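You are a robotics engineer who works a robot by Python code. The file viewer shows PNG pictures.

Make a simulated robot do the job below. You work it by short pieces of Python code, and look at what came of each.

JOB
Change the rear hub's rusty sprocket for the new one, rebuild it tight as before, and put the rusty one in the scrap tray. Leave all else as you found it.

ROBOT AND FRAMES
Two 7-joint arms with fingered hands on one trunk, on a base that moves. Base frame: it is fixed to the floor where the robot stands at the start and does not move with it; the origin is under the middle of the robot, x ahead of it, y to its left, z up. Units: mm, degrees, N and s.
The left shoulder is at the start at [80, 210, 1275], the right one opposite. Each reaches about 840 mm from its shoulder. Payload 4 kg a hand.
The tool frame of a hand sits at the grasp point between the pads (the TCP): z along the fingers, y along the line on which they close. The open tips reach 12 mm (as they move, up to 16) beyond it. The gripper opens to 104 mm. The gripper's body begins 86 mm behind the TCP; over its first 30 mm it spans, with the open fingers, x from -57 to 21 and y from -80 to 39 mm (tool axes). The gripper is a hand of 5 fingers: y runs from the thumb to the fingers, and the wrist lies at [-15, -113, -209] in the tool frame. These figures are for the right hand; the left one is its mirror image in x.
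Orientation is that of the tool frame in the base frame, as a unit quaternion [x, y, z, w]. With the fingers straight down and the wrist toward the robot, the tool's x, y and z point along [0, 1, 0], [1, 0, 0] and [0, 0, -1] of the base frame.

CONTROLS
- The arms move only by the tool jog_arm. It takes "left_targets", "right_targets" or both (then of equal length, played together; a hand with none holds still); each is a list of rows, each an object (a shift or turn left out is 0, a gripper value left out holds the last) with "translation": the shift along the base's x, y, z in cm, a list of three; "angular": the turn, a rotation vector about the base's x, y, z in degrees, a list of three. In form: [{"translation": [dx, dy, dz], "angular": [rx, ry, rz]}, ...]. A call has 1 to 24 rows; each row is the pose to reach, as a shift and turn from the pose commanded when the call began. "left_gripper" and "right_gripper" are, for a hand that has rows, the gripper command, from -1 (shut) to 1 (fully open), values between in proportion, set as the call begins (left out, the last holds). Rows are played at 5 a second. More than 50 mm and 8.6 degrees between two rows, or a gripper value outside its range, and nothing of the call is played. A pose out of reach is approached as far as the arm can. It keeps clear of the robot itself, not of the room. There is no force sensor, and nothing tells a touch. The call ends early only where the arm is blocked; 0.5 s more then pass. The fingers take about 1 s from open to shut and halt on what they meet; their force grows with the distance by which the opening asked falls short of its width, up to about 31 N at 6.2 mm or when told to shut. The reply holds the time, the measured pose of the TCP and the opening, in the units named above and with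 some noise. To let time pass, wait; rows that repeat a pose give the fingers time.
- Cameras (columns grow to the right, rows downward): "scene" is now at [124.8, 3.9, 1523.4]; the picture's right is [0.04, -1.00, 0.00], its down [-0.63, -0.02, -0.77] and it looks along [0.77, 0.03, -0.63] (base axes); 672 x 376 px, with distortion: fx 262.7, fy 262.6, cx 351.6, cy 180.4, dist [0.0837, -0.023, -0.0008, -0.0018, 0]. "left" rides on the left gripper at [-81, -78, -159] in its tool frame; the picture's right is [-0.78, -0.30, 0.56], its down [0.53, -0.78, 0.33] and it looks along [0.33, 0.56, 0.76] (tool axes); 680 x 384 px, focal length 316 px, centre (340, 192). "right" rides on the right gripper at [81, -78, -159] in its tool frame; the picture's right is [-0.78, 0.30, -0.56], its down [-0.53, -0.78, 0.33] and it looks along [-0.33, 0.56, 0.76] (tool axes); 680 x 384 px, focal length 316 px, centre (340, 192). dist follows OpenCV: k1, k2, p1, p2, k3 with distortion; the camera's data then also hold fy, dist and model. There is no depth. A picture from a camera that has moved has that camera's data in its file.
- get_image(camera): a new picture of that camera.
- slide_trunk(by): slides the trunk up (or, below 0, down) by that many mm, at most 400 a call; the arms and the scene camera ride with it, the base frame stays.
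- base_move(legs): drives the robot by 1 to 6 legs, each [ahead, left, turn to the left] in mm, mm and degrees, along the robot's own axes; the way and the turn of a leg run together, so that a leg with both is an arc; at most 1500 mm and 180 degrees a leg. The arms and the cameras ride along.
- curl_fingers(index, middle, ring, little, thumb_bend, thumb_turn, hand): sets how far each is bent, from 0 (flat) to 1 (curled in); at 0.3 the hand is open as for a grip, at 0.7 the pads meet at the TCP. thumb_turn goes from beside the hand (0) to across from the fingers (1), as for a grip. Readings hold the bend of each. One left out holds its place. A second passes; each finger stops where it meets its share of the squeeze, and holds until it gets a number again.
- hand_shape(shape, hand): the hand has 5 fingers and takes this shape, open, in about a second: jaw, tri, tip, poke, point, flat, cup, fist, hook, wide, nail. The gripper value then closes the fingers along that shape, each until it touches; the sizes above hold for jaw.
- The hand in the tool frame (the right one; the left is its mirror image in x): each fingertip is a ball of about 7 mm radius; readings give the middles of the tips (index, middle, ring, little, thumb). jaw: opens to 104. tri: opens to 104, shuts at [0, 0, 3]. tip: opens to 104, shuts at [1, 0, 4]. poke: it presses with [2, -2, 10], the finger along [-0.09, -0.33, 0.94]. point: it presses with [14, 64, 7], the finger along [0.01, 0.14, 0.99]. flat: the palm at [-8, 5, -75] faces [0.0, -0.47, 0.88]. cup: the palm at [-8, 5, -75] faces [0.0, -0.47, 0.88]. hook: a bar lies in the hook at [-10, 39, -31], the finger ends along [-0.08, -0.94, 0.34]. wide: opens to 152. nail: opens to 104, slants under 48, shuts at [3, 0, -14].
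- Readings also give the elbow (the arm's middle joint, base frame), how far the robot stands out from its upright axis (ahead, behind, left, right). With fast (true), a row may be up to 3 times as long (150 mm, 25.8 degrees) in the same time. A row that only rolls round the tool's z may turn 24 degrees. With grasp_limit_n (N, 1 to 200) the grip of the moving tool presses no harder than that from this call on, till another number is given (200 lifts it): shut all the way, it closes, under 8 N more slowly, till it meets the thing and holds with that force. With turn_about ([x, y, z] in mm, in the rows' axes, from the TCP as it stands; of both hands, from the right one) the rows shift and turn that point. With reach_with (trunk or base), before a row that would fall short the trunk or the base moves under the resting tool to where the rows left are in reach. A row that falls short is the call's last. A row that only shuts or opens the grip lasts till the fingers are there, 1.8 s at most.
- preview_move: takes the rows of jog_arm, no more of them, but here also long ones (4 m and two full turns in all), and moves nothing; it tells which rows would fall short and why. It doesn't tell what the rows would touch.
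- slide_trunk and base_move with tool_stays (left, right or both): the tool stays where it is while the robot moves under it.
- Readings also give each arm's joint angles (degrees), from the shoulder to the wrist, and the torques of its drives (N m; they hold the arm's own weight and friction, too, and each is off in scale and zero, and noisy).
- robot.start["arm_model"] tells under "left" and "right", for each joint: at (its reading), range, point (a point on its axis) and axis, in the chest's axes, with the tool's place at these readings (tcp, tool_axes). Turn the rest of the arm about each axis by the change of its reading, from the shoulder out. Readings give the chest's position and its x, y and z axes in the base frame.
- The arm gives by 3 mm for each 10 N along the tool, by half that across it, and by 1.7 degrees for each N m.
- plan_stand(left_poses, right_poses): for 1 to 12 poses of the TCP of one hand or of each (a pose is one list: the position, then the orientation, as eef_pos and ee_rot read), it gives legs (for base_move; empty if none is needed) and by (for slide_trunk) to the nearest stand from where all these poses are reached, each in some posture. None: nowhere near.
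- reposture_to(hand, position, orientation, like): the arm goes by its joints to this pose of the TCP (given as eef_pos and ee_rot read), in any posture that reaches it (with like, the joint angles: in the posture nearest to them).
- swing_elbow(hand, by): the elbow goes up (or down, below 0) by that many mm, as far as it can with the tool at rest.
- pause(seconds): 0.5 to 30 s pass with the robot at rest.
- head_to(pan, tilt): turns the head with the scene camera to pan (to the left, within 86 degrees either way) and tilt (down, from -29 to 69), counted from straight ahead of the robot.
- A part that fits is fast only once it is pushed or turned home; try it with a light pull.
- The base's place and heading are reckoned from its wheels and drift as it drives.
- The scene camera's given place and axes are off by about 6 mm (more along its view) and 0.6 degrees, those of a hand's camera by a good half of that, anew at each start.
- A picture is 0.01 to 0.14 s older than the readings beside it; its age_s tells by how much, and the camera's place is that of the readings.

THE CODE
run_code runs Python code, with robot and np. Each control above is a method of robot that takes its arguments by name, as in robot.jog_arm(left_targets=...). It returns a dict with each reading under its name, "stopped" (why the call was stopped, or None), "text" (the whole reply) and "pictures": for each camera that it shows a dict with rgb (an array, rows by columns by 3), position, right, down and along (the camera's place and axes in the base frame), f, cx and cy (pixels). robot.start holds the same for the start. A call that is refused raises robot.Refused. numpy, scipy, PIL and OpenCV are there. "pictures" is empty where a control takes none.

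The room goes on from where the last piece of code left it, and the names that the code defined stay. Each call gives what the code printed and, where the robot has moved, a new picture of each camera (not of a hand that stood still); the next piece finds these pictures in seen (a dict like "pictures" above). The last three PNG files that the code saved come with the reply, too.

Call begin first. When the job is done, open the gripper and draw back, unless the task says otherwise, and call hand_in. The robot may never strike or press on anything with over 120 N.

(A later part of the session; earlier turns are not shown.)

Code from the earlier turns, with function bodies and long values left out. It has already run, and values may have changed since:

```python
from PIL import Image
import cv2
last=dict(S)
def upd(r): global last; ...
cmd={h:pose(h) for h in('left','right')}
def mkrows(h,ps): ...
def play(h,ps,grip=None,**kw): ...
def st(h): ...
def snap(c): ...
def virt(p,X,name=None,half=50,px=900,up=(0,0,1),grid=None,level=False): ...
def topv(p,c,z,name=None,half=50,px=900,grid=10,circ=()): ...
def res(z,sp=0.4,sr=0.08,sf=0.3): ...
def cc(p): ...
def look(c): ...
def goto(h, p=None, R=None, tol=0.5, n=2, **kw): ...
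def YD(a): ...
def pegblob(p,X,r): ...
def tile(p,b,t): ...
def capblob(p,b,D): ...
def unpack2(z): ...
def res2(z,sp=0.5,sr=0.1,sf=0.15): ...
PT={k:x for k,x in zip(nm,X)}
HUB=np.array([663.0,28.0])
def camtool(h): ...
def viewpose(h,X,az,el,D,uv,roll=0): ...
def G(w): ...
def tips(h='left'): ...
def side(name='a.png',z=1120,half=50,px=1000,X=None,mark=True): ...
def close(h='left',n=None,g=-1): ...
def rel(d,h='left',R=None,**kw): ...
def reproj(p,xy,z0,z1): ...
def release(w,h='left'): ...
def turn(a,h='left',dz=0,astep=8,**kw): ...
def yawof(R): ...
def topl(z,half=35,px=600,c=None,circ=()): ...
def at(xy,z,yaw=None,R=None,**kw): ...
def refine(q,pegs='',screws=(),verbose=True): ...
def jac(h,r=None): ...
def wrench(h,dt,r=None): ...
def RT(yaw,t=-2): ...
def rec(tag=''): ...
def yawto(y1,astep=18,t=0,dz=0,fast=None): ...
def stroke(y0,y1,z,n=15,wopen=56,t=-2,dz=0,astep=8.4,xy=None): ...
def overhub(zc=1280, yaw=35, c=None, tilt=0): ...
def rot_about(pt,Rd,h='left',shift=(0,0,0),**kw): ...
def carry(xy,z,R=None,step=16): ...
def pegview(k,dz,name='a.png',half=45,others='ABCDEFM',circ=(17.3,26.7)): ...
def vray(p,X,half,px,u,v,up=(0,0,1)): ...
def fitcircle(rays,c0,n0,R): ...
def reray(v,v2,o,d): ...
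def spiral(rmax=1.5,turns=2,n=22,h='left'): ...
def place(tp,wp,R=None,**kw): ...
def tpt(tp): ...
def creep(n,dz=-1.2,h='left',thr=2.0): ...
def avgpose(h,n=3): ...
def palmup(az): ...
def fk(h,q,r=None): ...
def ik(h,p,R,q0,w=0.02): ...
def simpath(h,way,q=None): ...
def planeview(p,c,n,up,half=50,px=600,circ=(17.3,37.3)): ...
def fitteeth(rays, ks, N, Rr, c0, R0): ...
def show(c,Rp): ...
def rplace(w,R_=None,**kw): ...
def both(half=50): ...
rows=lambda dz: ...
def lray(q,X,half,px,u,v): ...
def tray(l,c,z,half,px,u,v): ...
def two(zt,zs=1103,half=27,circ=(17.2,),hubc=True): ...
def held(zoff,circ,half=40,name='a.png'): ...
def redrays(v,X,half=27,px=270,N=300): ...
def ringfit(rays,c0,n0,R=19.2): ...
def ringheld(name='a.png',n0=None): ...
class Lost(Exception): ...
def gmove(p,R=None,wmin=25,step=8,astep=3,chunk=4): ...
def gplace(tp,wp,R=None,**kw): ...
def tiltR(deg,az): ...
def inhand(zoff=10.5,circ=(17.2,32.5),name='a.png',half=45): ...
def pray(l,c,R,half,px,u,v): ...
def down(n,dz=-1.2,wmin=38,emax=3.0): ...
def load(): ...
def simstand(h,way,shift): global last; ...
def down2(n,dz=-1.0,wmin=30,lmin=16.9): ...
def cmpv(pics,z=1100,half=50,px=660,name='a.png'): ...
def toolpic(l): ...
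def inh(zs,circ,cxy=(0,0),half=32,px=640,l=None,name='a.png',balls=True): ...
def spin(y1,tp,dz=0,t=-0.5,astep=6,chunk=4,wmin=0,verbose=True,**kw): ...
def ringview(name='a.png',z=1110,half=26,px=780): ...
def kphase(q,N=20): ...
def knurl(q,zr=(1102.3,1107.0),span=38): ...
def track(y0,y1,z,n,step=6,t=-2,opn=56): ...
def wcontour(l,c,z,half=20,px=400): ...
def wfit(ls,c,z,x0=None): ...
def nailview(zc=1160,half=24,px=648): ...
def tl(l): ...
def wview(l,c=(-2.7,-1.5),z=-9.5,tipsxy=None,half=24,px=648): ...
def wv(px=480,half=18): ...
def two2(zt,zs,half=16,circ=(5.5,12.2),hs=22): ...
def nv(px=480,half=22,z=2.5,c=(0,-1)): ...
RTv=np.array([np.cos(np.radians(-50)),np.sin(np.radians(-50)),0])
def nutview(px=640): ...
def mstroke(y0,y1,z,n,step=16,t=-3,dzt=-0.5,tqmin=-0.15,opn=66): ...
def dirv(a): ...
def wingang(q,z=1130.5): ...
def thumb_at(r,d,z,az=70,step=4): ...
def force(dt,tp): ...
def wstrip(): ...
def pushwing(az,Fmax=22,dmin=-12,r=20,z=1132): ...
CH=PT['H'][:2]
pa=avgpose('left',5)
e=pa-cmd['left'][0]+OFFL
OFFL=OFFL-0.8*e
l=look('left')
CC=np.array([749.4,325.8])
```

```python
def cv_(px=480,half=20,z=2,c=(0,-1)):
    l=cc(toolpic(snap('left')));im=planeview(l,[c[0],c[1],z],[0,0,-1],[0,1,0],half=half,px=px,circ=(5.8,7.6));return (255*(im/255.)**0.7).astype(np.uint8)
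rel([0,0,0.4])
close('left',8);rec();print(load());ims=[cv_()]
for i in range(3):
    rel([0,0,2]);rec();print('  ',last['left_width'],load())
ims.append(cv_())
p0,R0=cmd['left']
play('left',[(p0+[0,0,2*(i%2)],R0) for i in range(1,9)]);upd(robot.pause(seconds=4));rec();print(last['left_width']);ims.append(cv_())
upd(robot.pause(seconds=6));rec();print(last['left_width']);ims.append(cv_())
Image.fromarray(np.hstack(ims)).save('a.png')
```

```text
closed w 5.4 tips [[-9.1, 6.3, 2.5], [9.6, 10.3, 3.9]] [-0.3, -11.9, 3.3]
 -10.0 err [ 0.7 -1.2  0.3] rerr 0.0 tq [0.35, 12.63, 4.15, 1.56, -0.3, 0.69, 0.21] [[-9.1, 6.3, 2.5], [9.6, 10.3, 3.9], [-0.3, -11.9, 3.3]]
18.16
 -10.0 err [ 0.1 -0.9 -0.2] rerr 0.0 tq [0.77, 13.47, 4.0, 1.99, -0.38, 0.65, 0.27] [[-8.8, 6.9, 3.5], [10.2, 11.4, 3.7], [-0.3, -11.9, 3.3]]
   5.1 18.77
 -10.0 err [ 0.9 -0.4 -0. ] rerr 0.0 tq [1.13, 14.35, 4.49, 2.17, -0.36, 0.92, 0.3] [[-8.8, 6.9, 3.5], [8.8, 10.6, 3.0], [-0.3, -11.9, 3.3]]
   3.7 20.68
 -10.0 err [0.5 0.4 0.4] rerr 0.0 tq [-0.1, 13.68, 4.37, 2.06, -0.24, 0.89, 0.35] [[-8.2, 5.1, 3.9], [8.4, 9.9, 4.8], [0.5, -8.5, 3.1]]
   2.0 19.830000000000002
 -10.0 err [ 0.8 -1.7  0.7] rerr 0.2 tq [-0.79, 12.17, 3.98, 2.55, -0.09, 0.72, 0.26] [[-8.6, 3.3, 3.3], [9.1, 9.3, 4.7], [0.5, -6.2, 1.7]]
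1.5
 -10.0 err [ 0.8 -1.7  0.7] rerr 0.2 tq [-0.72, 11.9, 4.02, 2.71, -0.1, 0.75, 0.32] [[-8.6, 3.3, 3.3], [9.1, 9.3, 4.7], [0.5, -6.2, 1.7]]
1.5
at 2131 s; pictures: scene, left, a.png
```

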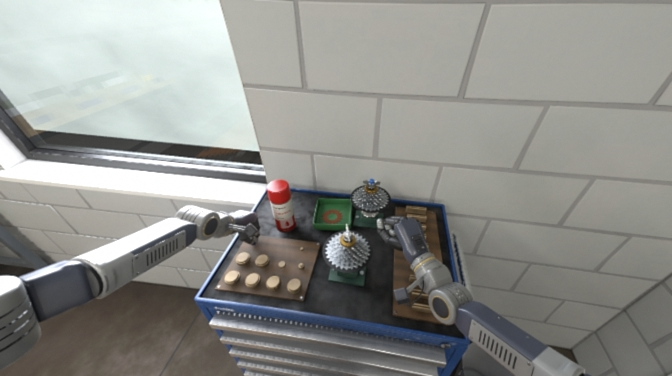

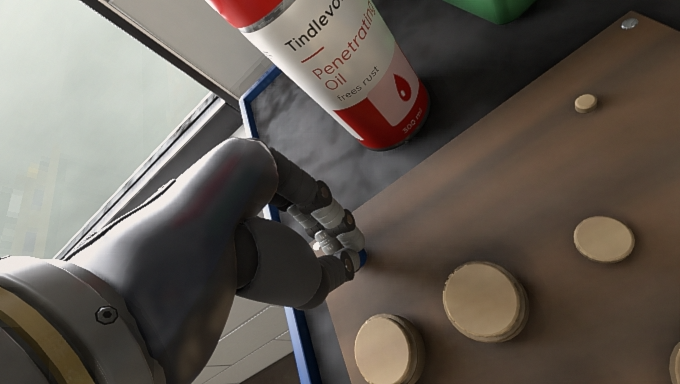

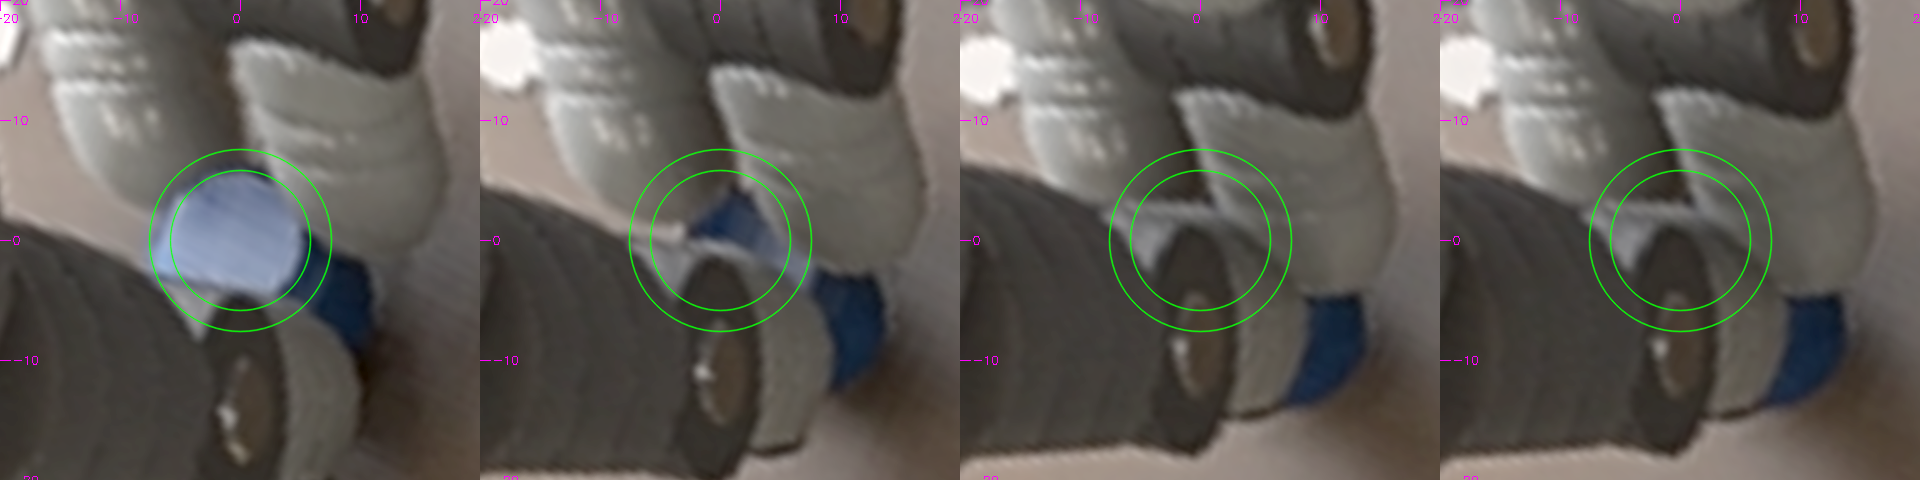

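```python
release(34);rel([0,0,25],step=8)
upd(robot.hand_shape(shape='nail',hand='left'));release(28)
KP=np.array([-2.8,-0.7,-6.0])   # nail bottom level, middle of the pinch
RK=RT(-10,-2)
place(KP,[*CC,990],RK,step=10);rec();print(load())
place(KP,[*CC,972],step=5);rec();print(load())
for z in (969,967.8,966.8,966.0):
    place(KP,[*CC,z],step=2);rec();print(z,load())
    if load()<17.5: break
lt=inh([-18.5,-16.5,-14.5],(5.8,7.6),cxy=(-2.8,-0.7),half=28)
```

```text
-10.0 err [-1.2 -0.2 -1.1] rerr 0.0 tq [0.37, 13.32, 5.02, 1.85, -0.19, 0.94, 0.21] [[-1.8, 20.8, -13.8], [8.4, -4.2, -47.2], [-1.9, -21.3, -14.9]]
20.22
 -10.0 err [-0.6 -1.3  6.7] rerr 0.2 tq [-0.01, 9.37, 1.72, 0.81, -0.28, 0.09, 0.11] [[-1.8, 20.8, -13.8], [8.4, -4.2, -47.2], [-1.9, -21.3, -14.9]]
11.27
 -10.0 err [ 0.7 -1.1  8.7] rerr 0.2 tq [-0.63, 6.31, -0.1, 0.57, -0.32, -0.18, 0.1] [[-1.8, 20.8, -13.8], [8.4, -4.2, -47.2], [-1.9, -21.3, -14.9]]
969 5.85
at 2140 s; pictures: scene, left, a.png
```

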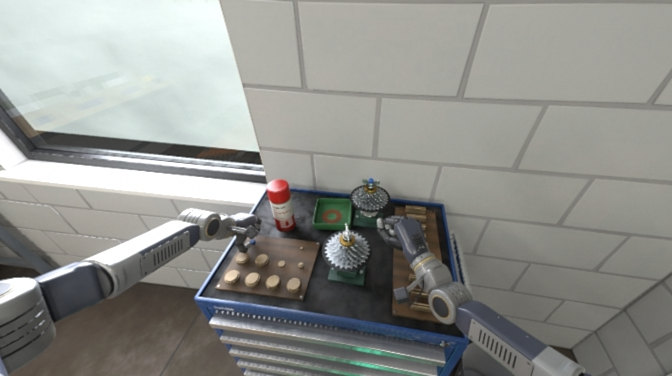

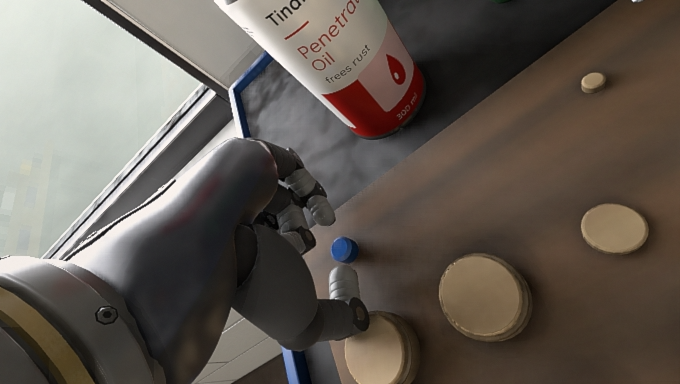

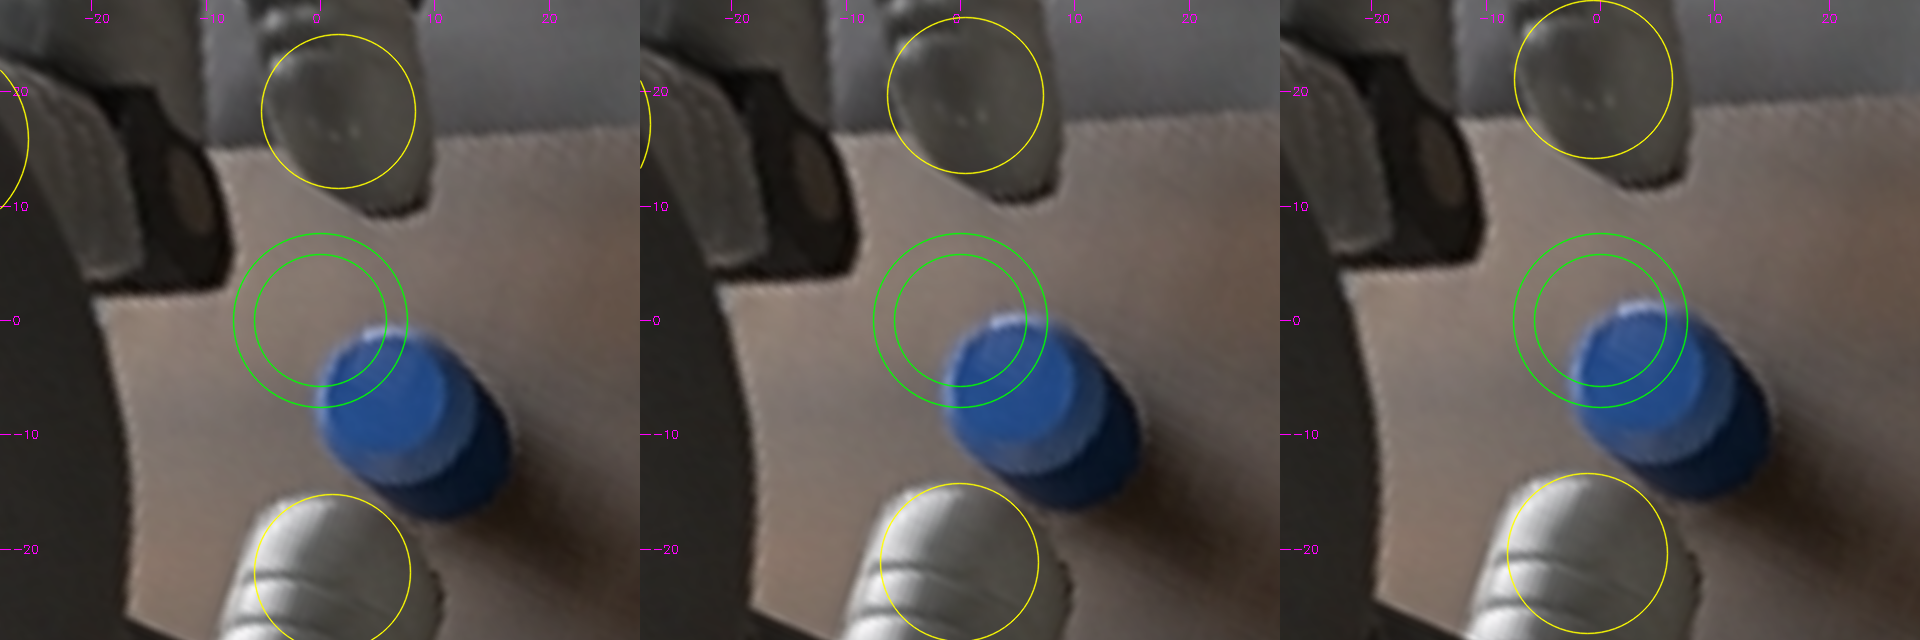

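```python
place(KP,[*CC,1000],step=8);rec();print(load())
for y in (-42,-38,25):
    R=RT(y,-2);p=np.array([*CC,966])-R.apply(KP)+OFFL
    print(y,robot.preview_move(left_targets=mkrows('left',[(p+[0,0,34],R),(p,R)]))['text'][:200])
    simpath('left',[(p+[0,0,34],R),(p,R)])
```

```text
-10.0 err [ 1.6 -1.7 -1.4] rerr 0.1 tq [0.22, 14.0, 4.62, 1.84, -0.2, 0.91, 0.25] [[-1.8, 20.8, -13.8], [8.4, -4.2, -47.2], [-1.9, -21.3, -14.9]]
20.44
-42 every row is in reach
left fingertips at the last pose, as now bent (base frame): [[767.0, 311.0, 974.0], [754.0, 337.0, 1006.0], [763.0, 351.0, 1014.0], [769.0, 360.0, 1020.0], [735.0, 340.0, 974.0]]
[753. 326. 993.] err 0.0 [ 41.  66. -82.  34. 106. -52. -64.] elbow [ 382.  410. 1272.] wrist [ 673.  418. 1198.]
[753. 326. 959.] err 0.0 [ 37.  63. -80.  27. 108. -51. -71.] elbow [ 389.  392. 1258.] wrist [ 673.  418. 1164.]
-38 every row is in reach
left fingertips at the last pose, as now bent (base frame): [[767.0, 312.0, 974.0], [754.0, 337.0, 1006.0], [761.0, 351.0, 1014.0], [767.0, 361.0, 1020.0], [734.0, 339.0, 974.0]]
[752. 326. 993.] err 0.0 [ 43.  66. -84.  38. 104. -48. -58.] elbow [ 375.  415. 1271.] wrist [ 667.  412. 1198.]
[752. 326. 959.] err 0.0 [ 39.  63. -82.  31. 105. -47. -64.] elbow [ 381.  399. 1256.] wrist [ 667.  412. 1164.]
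25 every row is in reach
left fingertips at the last pose, as now bent (base frame): [[769.0, 334.0, 974.0], [741.0, 333.0, 1006.0], [731.0, 346.0, 1014.0], [725.0, 356.0, 1020.0], [730.0, 316.0, 974.0]]
[750. 327. 993.] err 0.0 [  43.   68. -100.   62.   36.  -50.   68.] elbow [ 379.  421. 1287.] wrist [ 634.  290. 1198.]
[750. 327. 959.] err 0.0 [  41.   64. -101.   57.   34.  -46.   69.] elbow [ 380.  411. 1271.] wrist [ 634.  290. 1164.]
at 2141 s; pictures: scene, left
```

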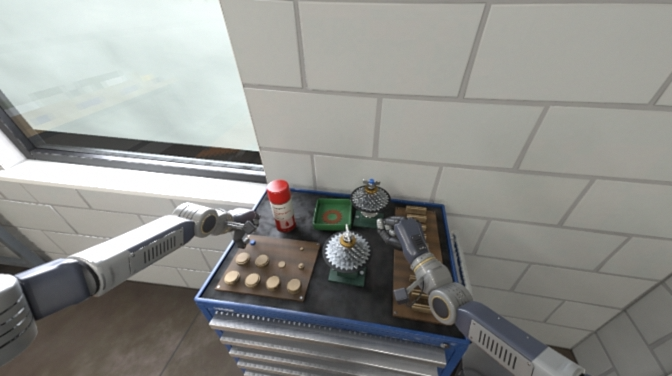

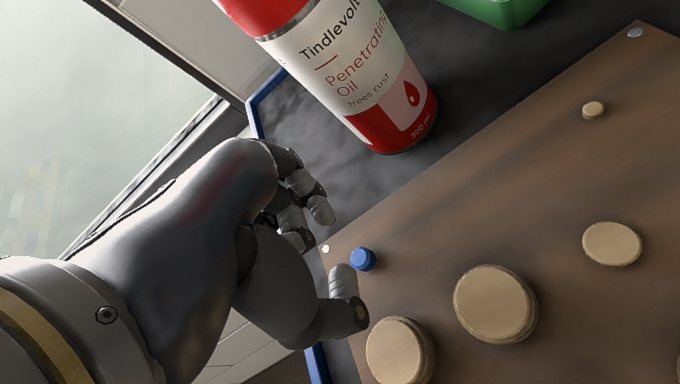

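```python
RK=RT(-44,-2)
place(KP,[*CC,1000],RK,astep=6);place(KP,[*CC,990],step=5)
pa=avgpose('left',4);e=pa-cmd['left'][0]+OFFL;print('off',e);OFFL=OFFL-0.7*e;st('left')
L0=[]
for z in (987,984,981,978,975,972,970,968.5,967.5,966.5,965.7):
    place(KP,[*CC,z],step=3);print(z,'%.1f'%load(),tpt(KP))
    if len(L0)<3: L0.append(load())
    elif load()<np.mean(L0)-2.2: print('contact');break
lt=inh([-18.5,-16.5,-14.5],(5.8,7.6),cxy=(-2.8,-0.7),half=28)
```

```text
off [ 1.13  0.12 -0.8 ]
left t 2146.4 pos [753.1 327.3 983.2] err [0.5 1.4 0.5] rot err [-0.   0.1  0. ] w 27.9 q [39.6, 65.3, -81.6, 31.7, 107.3, -52.8, -68.7]
987 19.9 [750.8 323.3 987.7]
984 19.2 [750.4 324.9 983.7]
981 18.4 [749.3 324.5 982.9]
978 18.6 [749.7 323.9 978.8]
975 19.4 [749.5 324.3 975.7]
972 18.8 [748.4 324.  971.1]
970 18.2 [747.2 324.6 969.6]
968.5 17.8 [749.1 325.1 969.4]
967.5 18.2 [749.4 324.6 966.4]
966.5 18.9 [748.9 323.9 967. ]
965.7 16.9 [748.8 324.1 966.8]
contact
at 2153 s; pictures: scene, left, a.png
```

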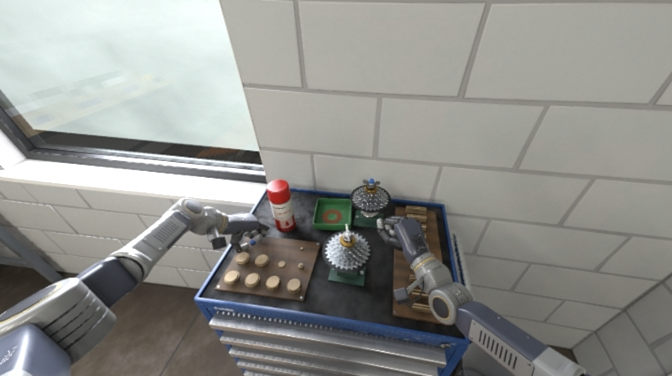

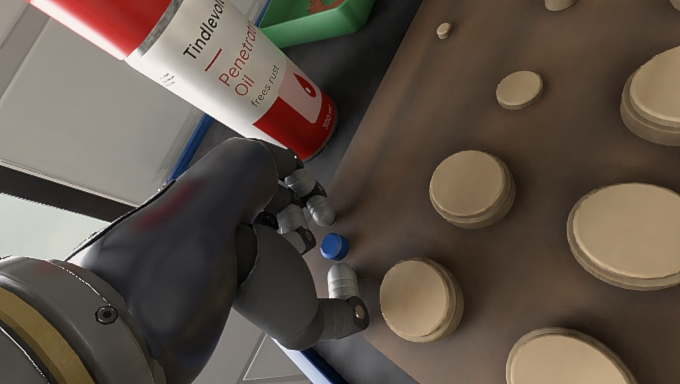

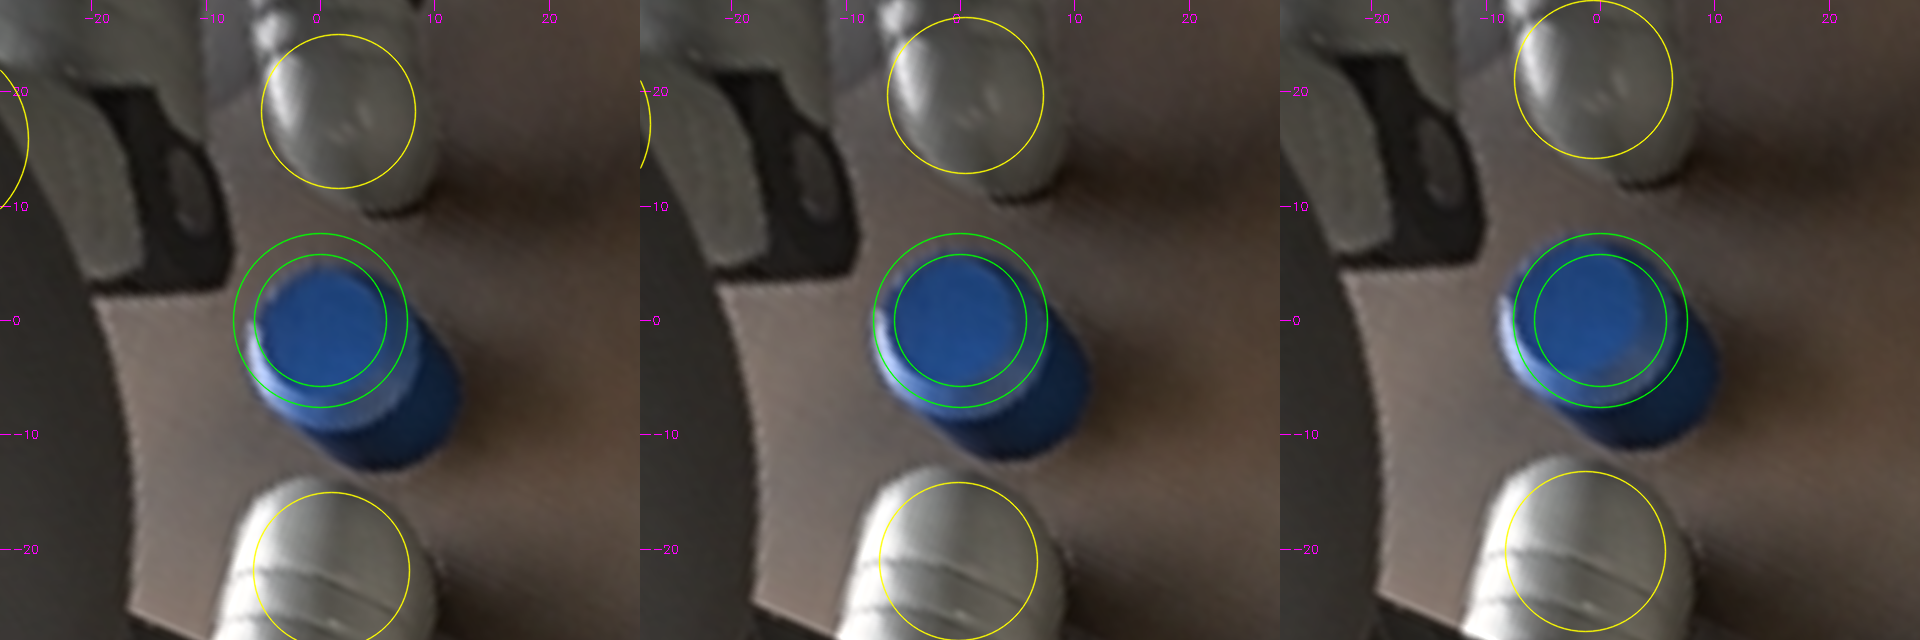

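```python
cvn=lambda: cv_(z=-17,c=(-2.8,-0.7))
close('left',5);rec();print(load());ims=[cvn()]
for i in range(2):
    rel([0,0,3]);rec();print('  ',last['left_width'],load())
ims.append(cvn())
if last['left_width']>7:
    p0,R0=cmd['left']
    play('left',[(p0+[0,0,2*(i%2)],R0) for i in range(1,9)]);upd(robot.pause(seconds=3));rec();print(last['left_width']);ims.append(cvn())
    upd(robot.pause(seconds=5));rec();print(last['left_width']);ims.append(cvn())
Image.fromarray(np.hstack(ims)).save('a.png')
```

```text
closed w 10.7 tips [[-3.1, 12.5, -14.6], [8.9, -4.7, -53.0]] [-3.5, -14.6, -14.3]
 -44.0 err [-0.8 -1.4  1.2] rerr 0.0 tq [-0.12, 13.47, 2.22, 2.99, 0.17, 0.11, 0.2] [[-3.1, 12.5, -14.6], [8.9, -4.7, -53.0], [-3.5, -14.6, -14.3]]
15.910000000000002
 -44.0 err [-0.4 -0.2 -1.2] rerr 0.1 tq [0.56, 15.52, 2.8, 3.4, 0.26, 0.12, 0.28] [[-2.9, 12.5, -13.0], [9.6, -2.2, -56.7], [-3.5, -14.6, -14.3]]
   10.4 18.56
 -44.0 err [-1.1 -1.3 -0.2] rerr 0.0 tq [0.39, 14.98, 3.12, 3.21, 0.35, 0.19, 0.24] [[-2.9, 12.5, -13.0], [9.6, -2.2, -56.7], [-3.5, -14.6, -14.3]]
   10.4 18.48
 -44.0 err [-1.5 -1.2  0.2] rerr 0.0 tq [0.24, 14.9, 3.04, 2.98, 0.38, 0.32, 0.26] [[-2.9, 12.5, -13.0], [9.6, -2.2, -56.7], [-3.5, -14.6, -14.3]]
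10.1
 -44.0 err [-1.5 -1.2  0.2] rerr 0.0 tq [0.25, 14.93, 2.96, 3.41, 0.42, 0.31, 0.17] [[-2.9, 12.5, -13.0], [9.6, -2.2, -56.7], [-2.1, -12.8, -14.7]]
10.0
at 2166 s; pictures: scene, left, a.png
```

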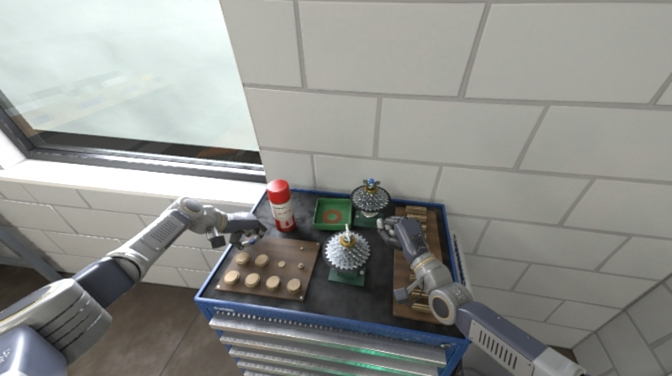

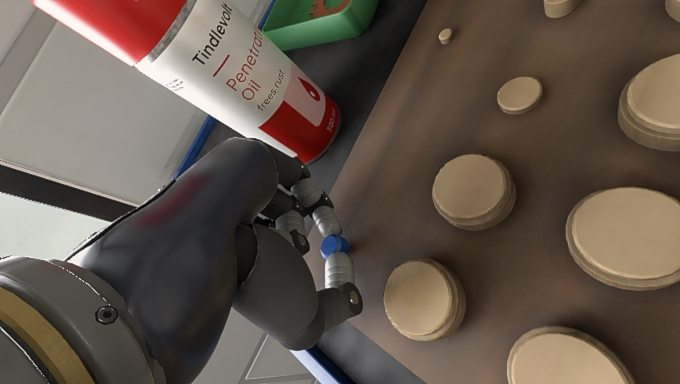

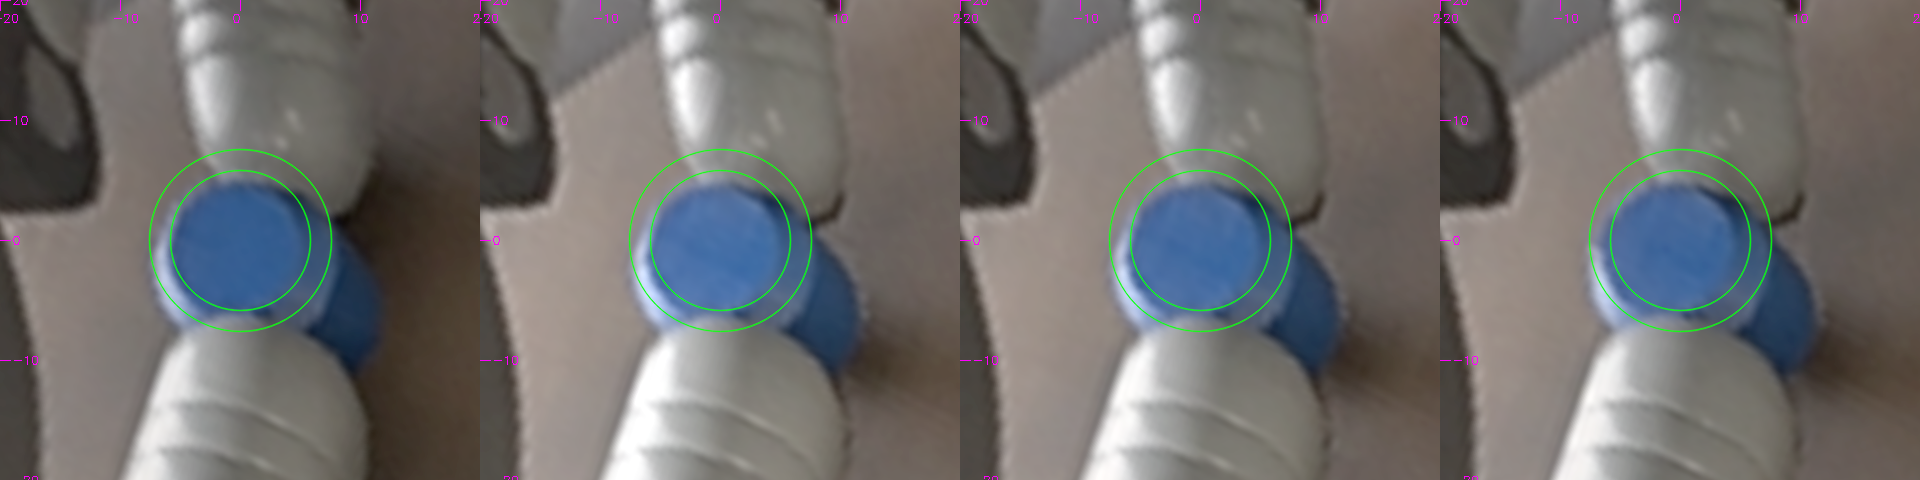

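```python
def bluec(im,half=20):
    im=im.astype(float);m=(im[...,2]-im[...,0]>45);ys,xs=np.nonzero(m);s=im.shape[0]/2/half
    return np.array([(xs.mean()-im.shape[0]/2)/s,(im.shape[0]/2-ys.mean())/s]).round(2),len(xs)
ref=[bluec(i) for i in ims];print(ref)
rel([0,0,-5.6],step=3);release(20)
rel(0.55*dirv(46)+[0,0,-0.3]);print(load())
close('left',5);rel([0,0,5],step=3);i0=cvn();b0=bluec(i0);print(b0,last['left_width'],last['t'])
KB=np.array([-2.8,-1.2,-6.4])
if last['left_width']>9.3 and abs(b0[0][0]-ref[1][0][0])<1.2:
    try:
        gplace(KB,[*CC,1180],wmin=7,step=28,chunk=9)
        gplace(KB,[*HUB,1172],RT(-50,-2),wmin=7,step=28,chunk=12)
        gplace(KB,[*HUB,1144],wmin=7,step=8,chunk=5)
        rec();print(last['left_width'],tpt(KB),last['t'],bluec(cvn()))
        l,q=two2(1154.5,1146,half=26,circ=(5.8,7.6),hs=22)
    except Lost as e: print('LOST',e)
```

```text
[(array([ 1.14, -1.38]), 18713), (array([ 1.56, -1.95]), 20864), (array([ 1.47, -1.89]), 20166), (array([ 1.14, -1.87]), 19476)]
16.04
closed w 10.1 tips [[-3.2, 11.4, -13.5], [7.4, -2.5, -56.3]] [-2.7, -14.3, -15.6]
(array([ 1.34, -1.84]), 19456) 10.2 2172.6
 -50.0 err [-0.5 -1.  -1.3] rerr -0.0 tq [1.02, 12.94, 6.13, 1.64, -0.28, 0.8, 0.27] [[-3.5, 12.1, -13.4], [7.9, -3.7, -53.8], [-2.7, -14.3, -15.6]]
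11.1 [ 662.6   27.  1142.7] 2179.5 (array([ 2.14, -2.16]), 23487)
at 2180 s; pictures: scene, left, a.png
```

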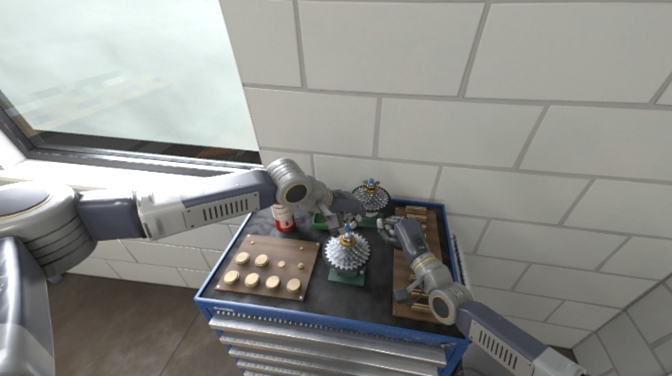

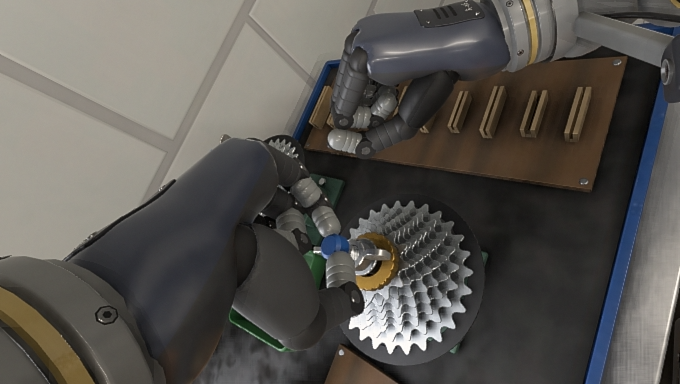

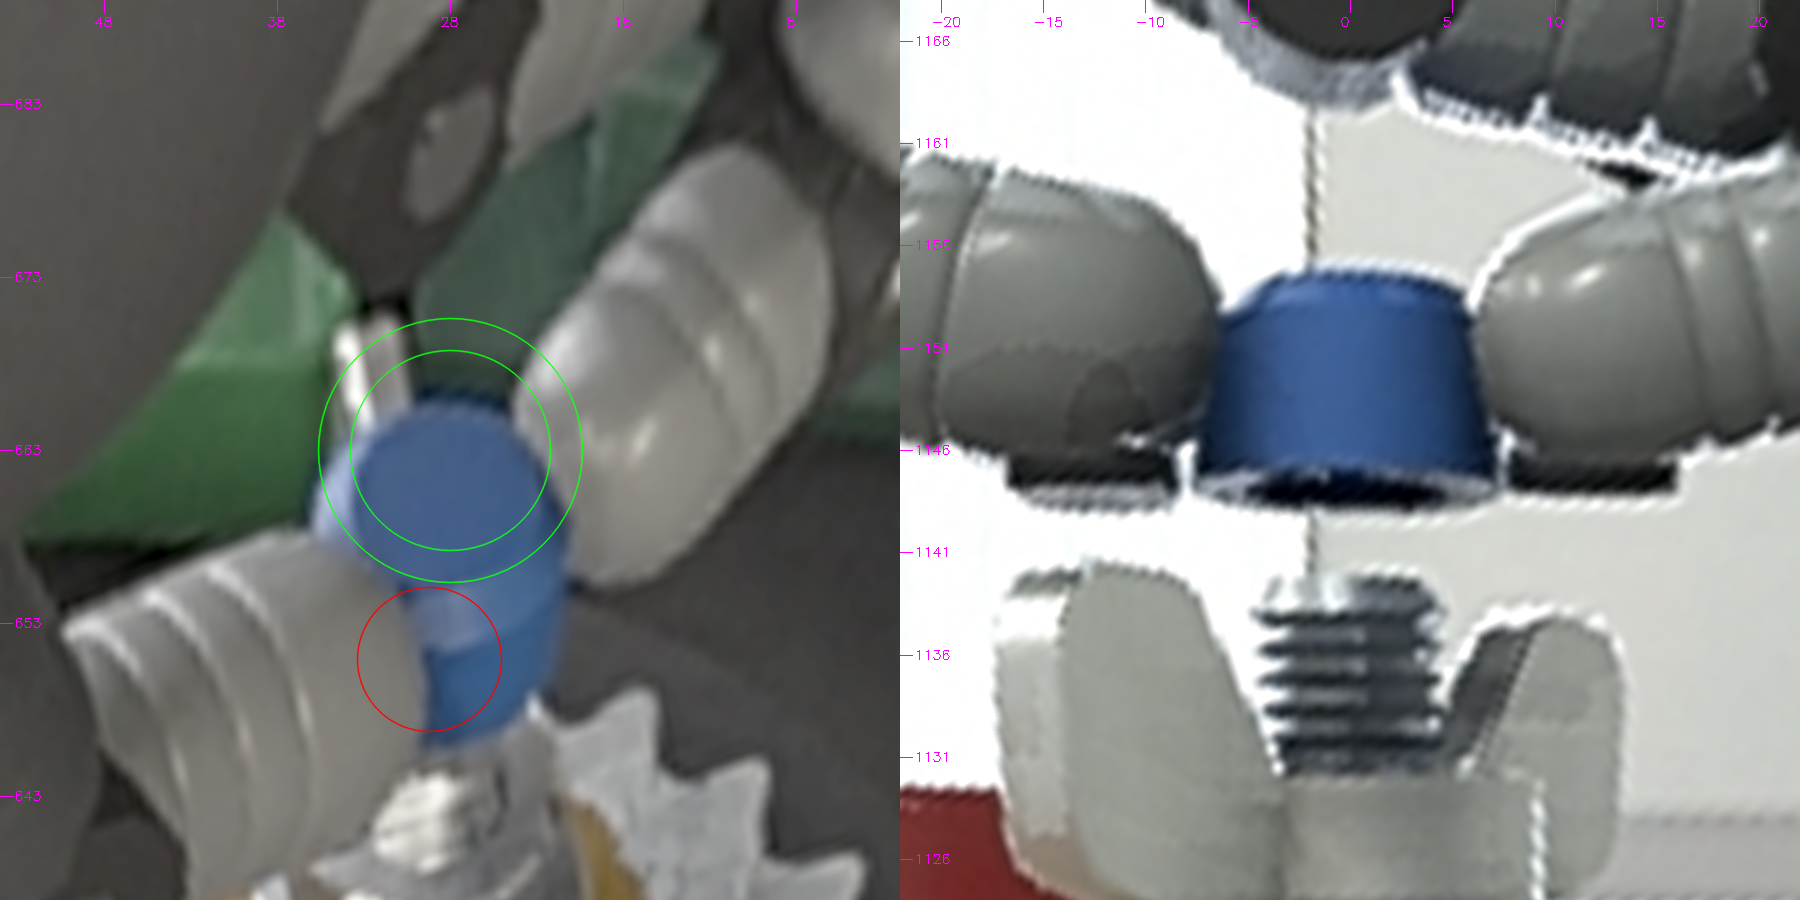

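```python
rel([0.2,-0.1,-4],step=2);L0=[load()];print(load())
for i in range(8):
    rel([0,0,-1.2]);print('%.1f'%load(),last['left_width'],tpt(KB))
    if load()<L0[0]-2.2 or last['left_width']<7: break
l,q=two2(1145,1138,half=26,circ=(5.8,7.6),hs=22);print(last['t'])
```

```text
19.5
19.1 11.1 [ 663.3   27.1 1138.9]
19.0 11.2 [ 663.5   27.7 1138.6]
19.3 11.4 [ 663.8   28.2 1136.7]
18.9 11.4 [ 662.7   28.  1135.8]
18.9 11.4 [ 662.4   26.7 1134. ]
19.1 11.4 [ 662.5   26.7 1133.9]
18.8 11.4 [ 661.9   26.5 1132.1]
18.4 11.5 [ 663.1   28.2 1130. ]
2184.3
at 2184 s; pictures: scene, left, a.png
```

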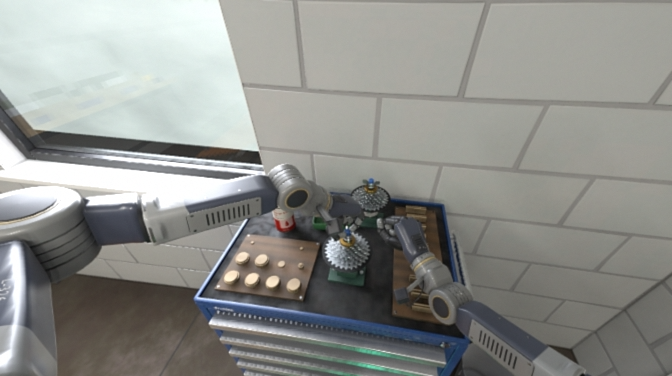

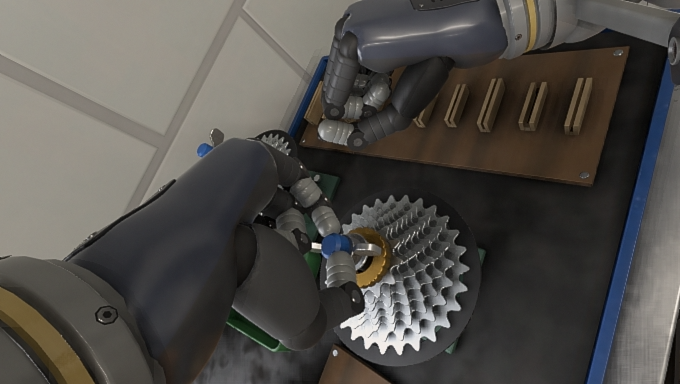

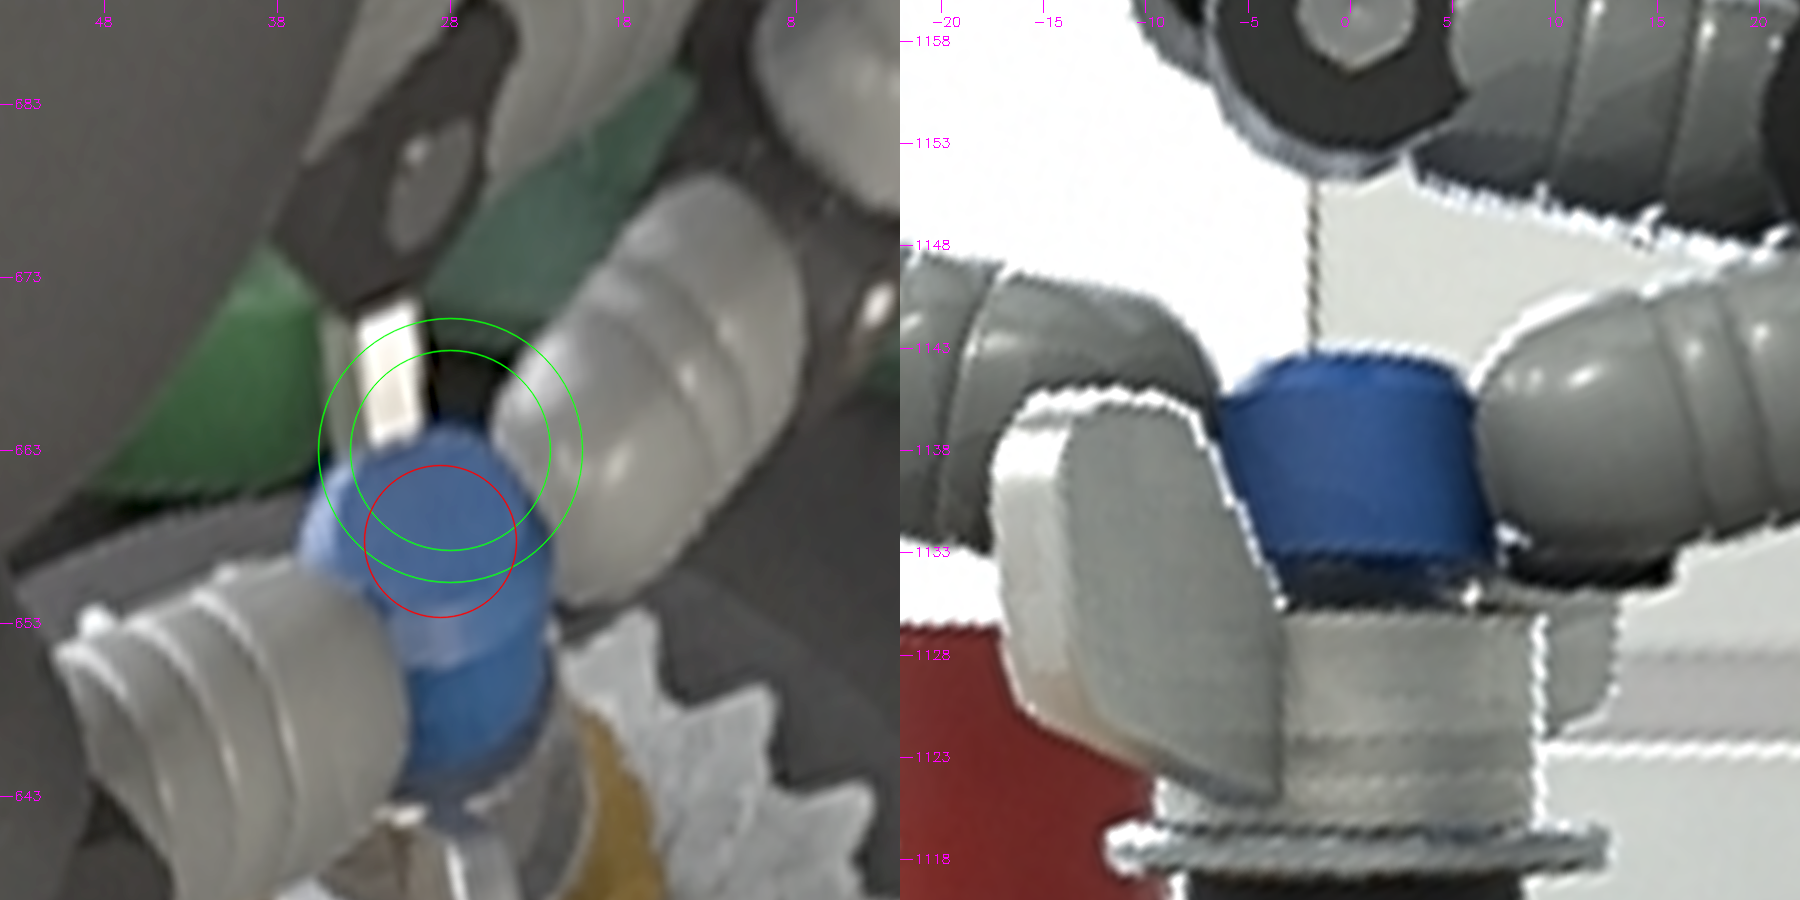

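```python
release(24);rel([0,0,20],step=6);rel([0,0,45],step=15)
qc0=look('right')
upd(robot.hand_shape(shape='poke',hand='left'));print(last['left_fingertips'],last['left_width'])
PK=np.array([-2.,-2,10])
place(PK,[*HUB,1165],YD(-50),step=12);place(PK,[*HUB,1147],step=6);rec();print(load())
l,q=two2(1147,1140,half=26,circ=(5.8,7.6),hs=26)
```

```text
[[-2.1, 0.0, 3.1], [9.3, -3.7, -43.8], [24.6, -6.8, -48.5], [37.6, -8.7, -55.1], [-13.4, 1.2, -36.3]] 0.0
 -50.0 err [-1.1 -1.  -0.7] rerr -0.1 tq [0.64, 12.58, 5.47, 1.24, -0.32, 0.96, 0.32] [[-3.4, -0.5, 2.9], [8.5, -4.0, -46.8], [-6.4, -2.7, -40.6]]
19.97
at 2192 s; pictures: scene, left, a.png
```

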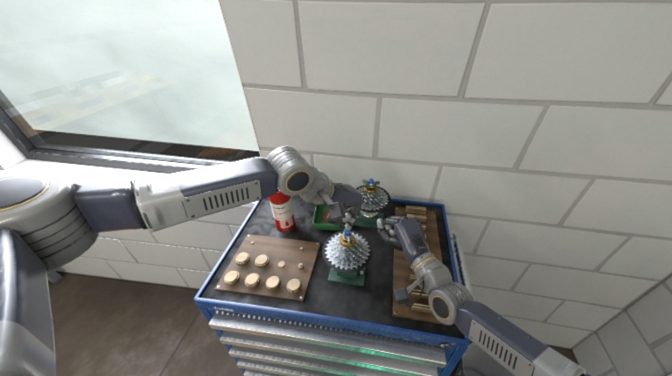

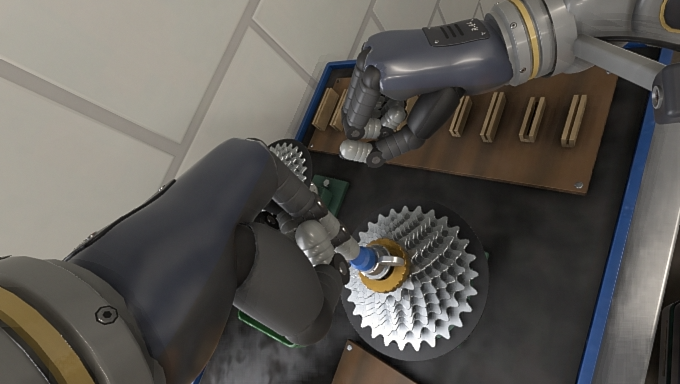

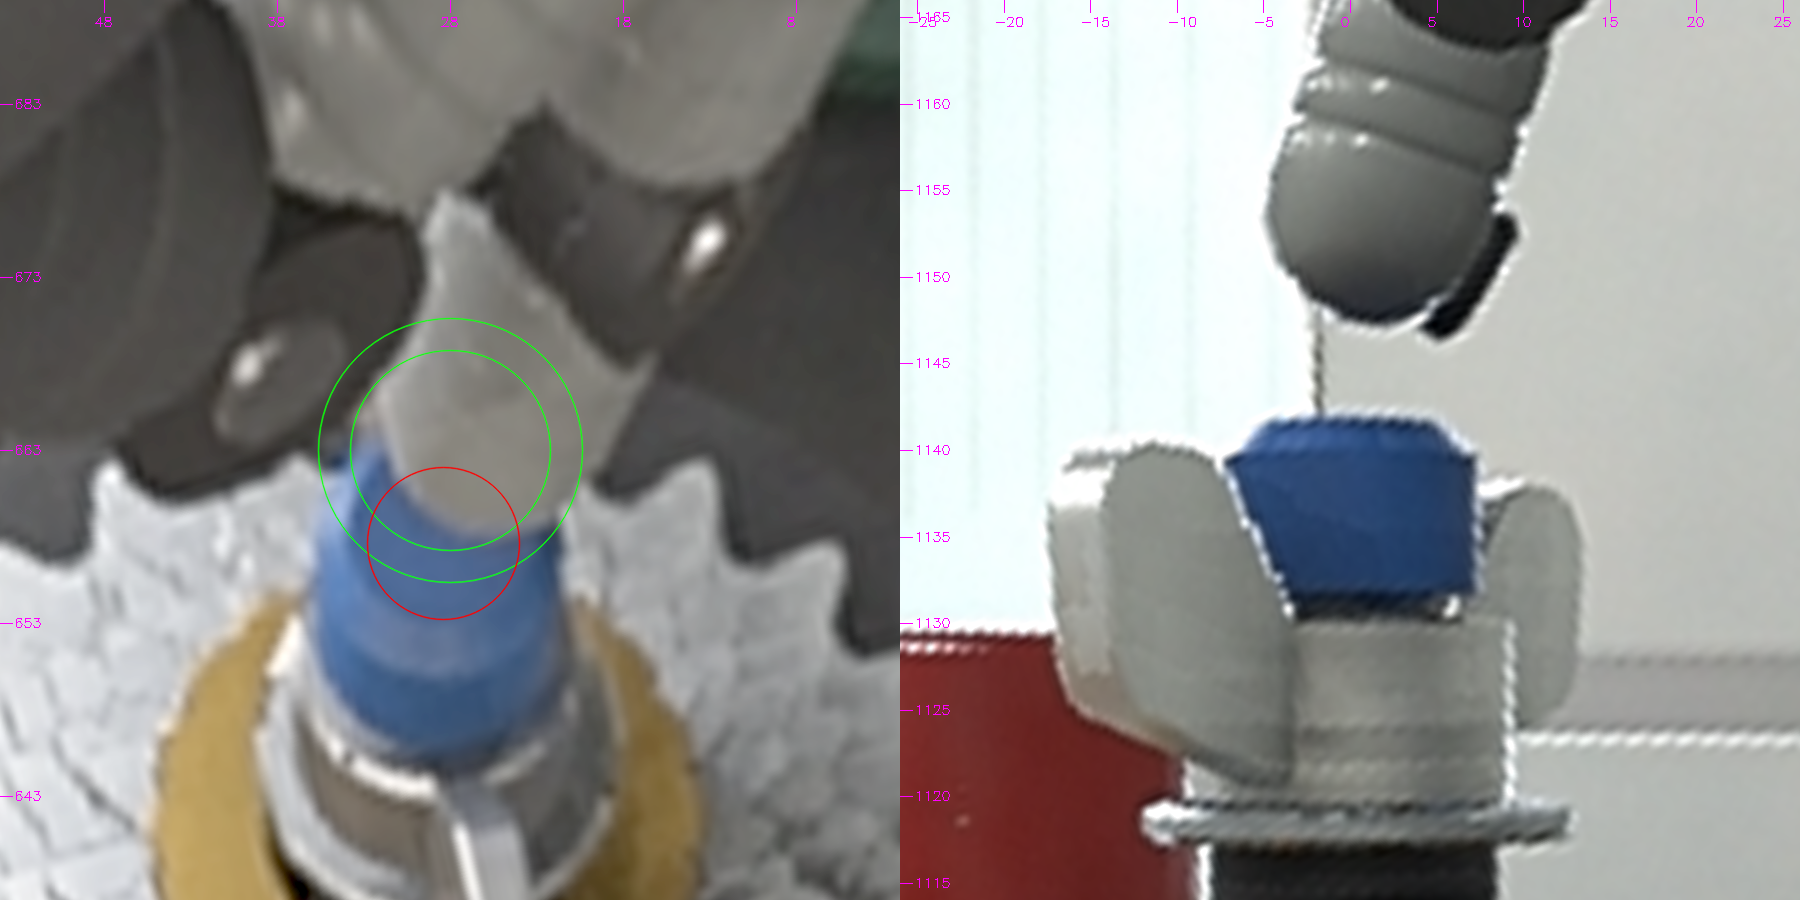

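```python
rel(-2.3*RTv+[0,0,-2.5],step=2);T=[last['left_joint torques']]
rel([0,0,-1]);T.append(last['left_joint torques']);T0_=np.mean(T,0)
def capstrip(txt):
    im=virt(look('right'),[*HUB,1133],half=19,px=480,level=True);cv2.putText(im,txt,(8,24),0,.8,(255,0,255),2);return im
ims=[capstrip('0')]
for i in range(11):
    rel([0,0,-1.2]);F=force(np.array(last['left_joint torques'])-T0_,PK);print(F.round(1),'%.1f'%load(),tpt(PK),last['left_fingertips'][0])
    if i%2==1 or F[2]<-21: ims.append(capstrip('%.0f N'%-F[2]))
    if F[2]<-21: break
upd(robot.pause(seconds=1))
rel([0,0,14],step=4);ims.append(capstrip('after'));rel([0,0,25],step=10)
while len(ims)%4: ims.append(np.zeros_like(ims[0]))
Image.fromarray(np.vstack([np.hstack(ims[i:i+4]) for i in range(0,len(ims),4)])).save('a.png')
```

```text
[ 0.1  0.6 -0.7] 18.4 [ 661.9   28.  1143. ] [-3.4, -0.5, 2.9]
[-0.8  2.3 -1. ] 16.7 [ 662.    27.6 1142.5] [-1.9, -1.5, 3.5]
[-1.1  2.1 -3.2] 14.5 [ 661.4   28.  1142.8] [-3.1, 0.5, 2.6]
[ 0.9  1.  -7.2] 12.4 [ 661.4   27.9 1142.8] [-3.1, 0.5, 2.6]
[ 0.5  0.8 -8. ] 11.3 [ 661.7   27.1 1141.6] [-3.1, 0.5, 2.6]
[ -1.    2.1 -10. ] 8.4 [ 662.1   26.5 1142.7] [-3.1, 0.5, 2.6]
[ -0.7   1.6 -10.8] 7.9 [ 660.7   27.3 1142.6] [-3.1, 0.5, 2.6]
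[  0.6   1.5 -13.8] 5.6 [ 661.    27.1 1142.7] [-3.1, 0.5, 2.6]
[  1.2   0.7 -18.3] 2.1 [ 662.6   26.7 1141.2] [-2.3, -1.2, 3.7]
[  0.9   0.5 -18.6] 2.0 [ 662.8   26.6 1140.7] [-3.3, -0.5, 2.0]
[ -1.4   0.6 -18.7] -0.0 [ 663.1   26.3 1140.7] [-3.5, -1.6, 1.7]
at 2202 s; pictures: scene, left, a.png
```

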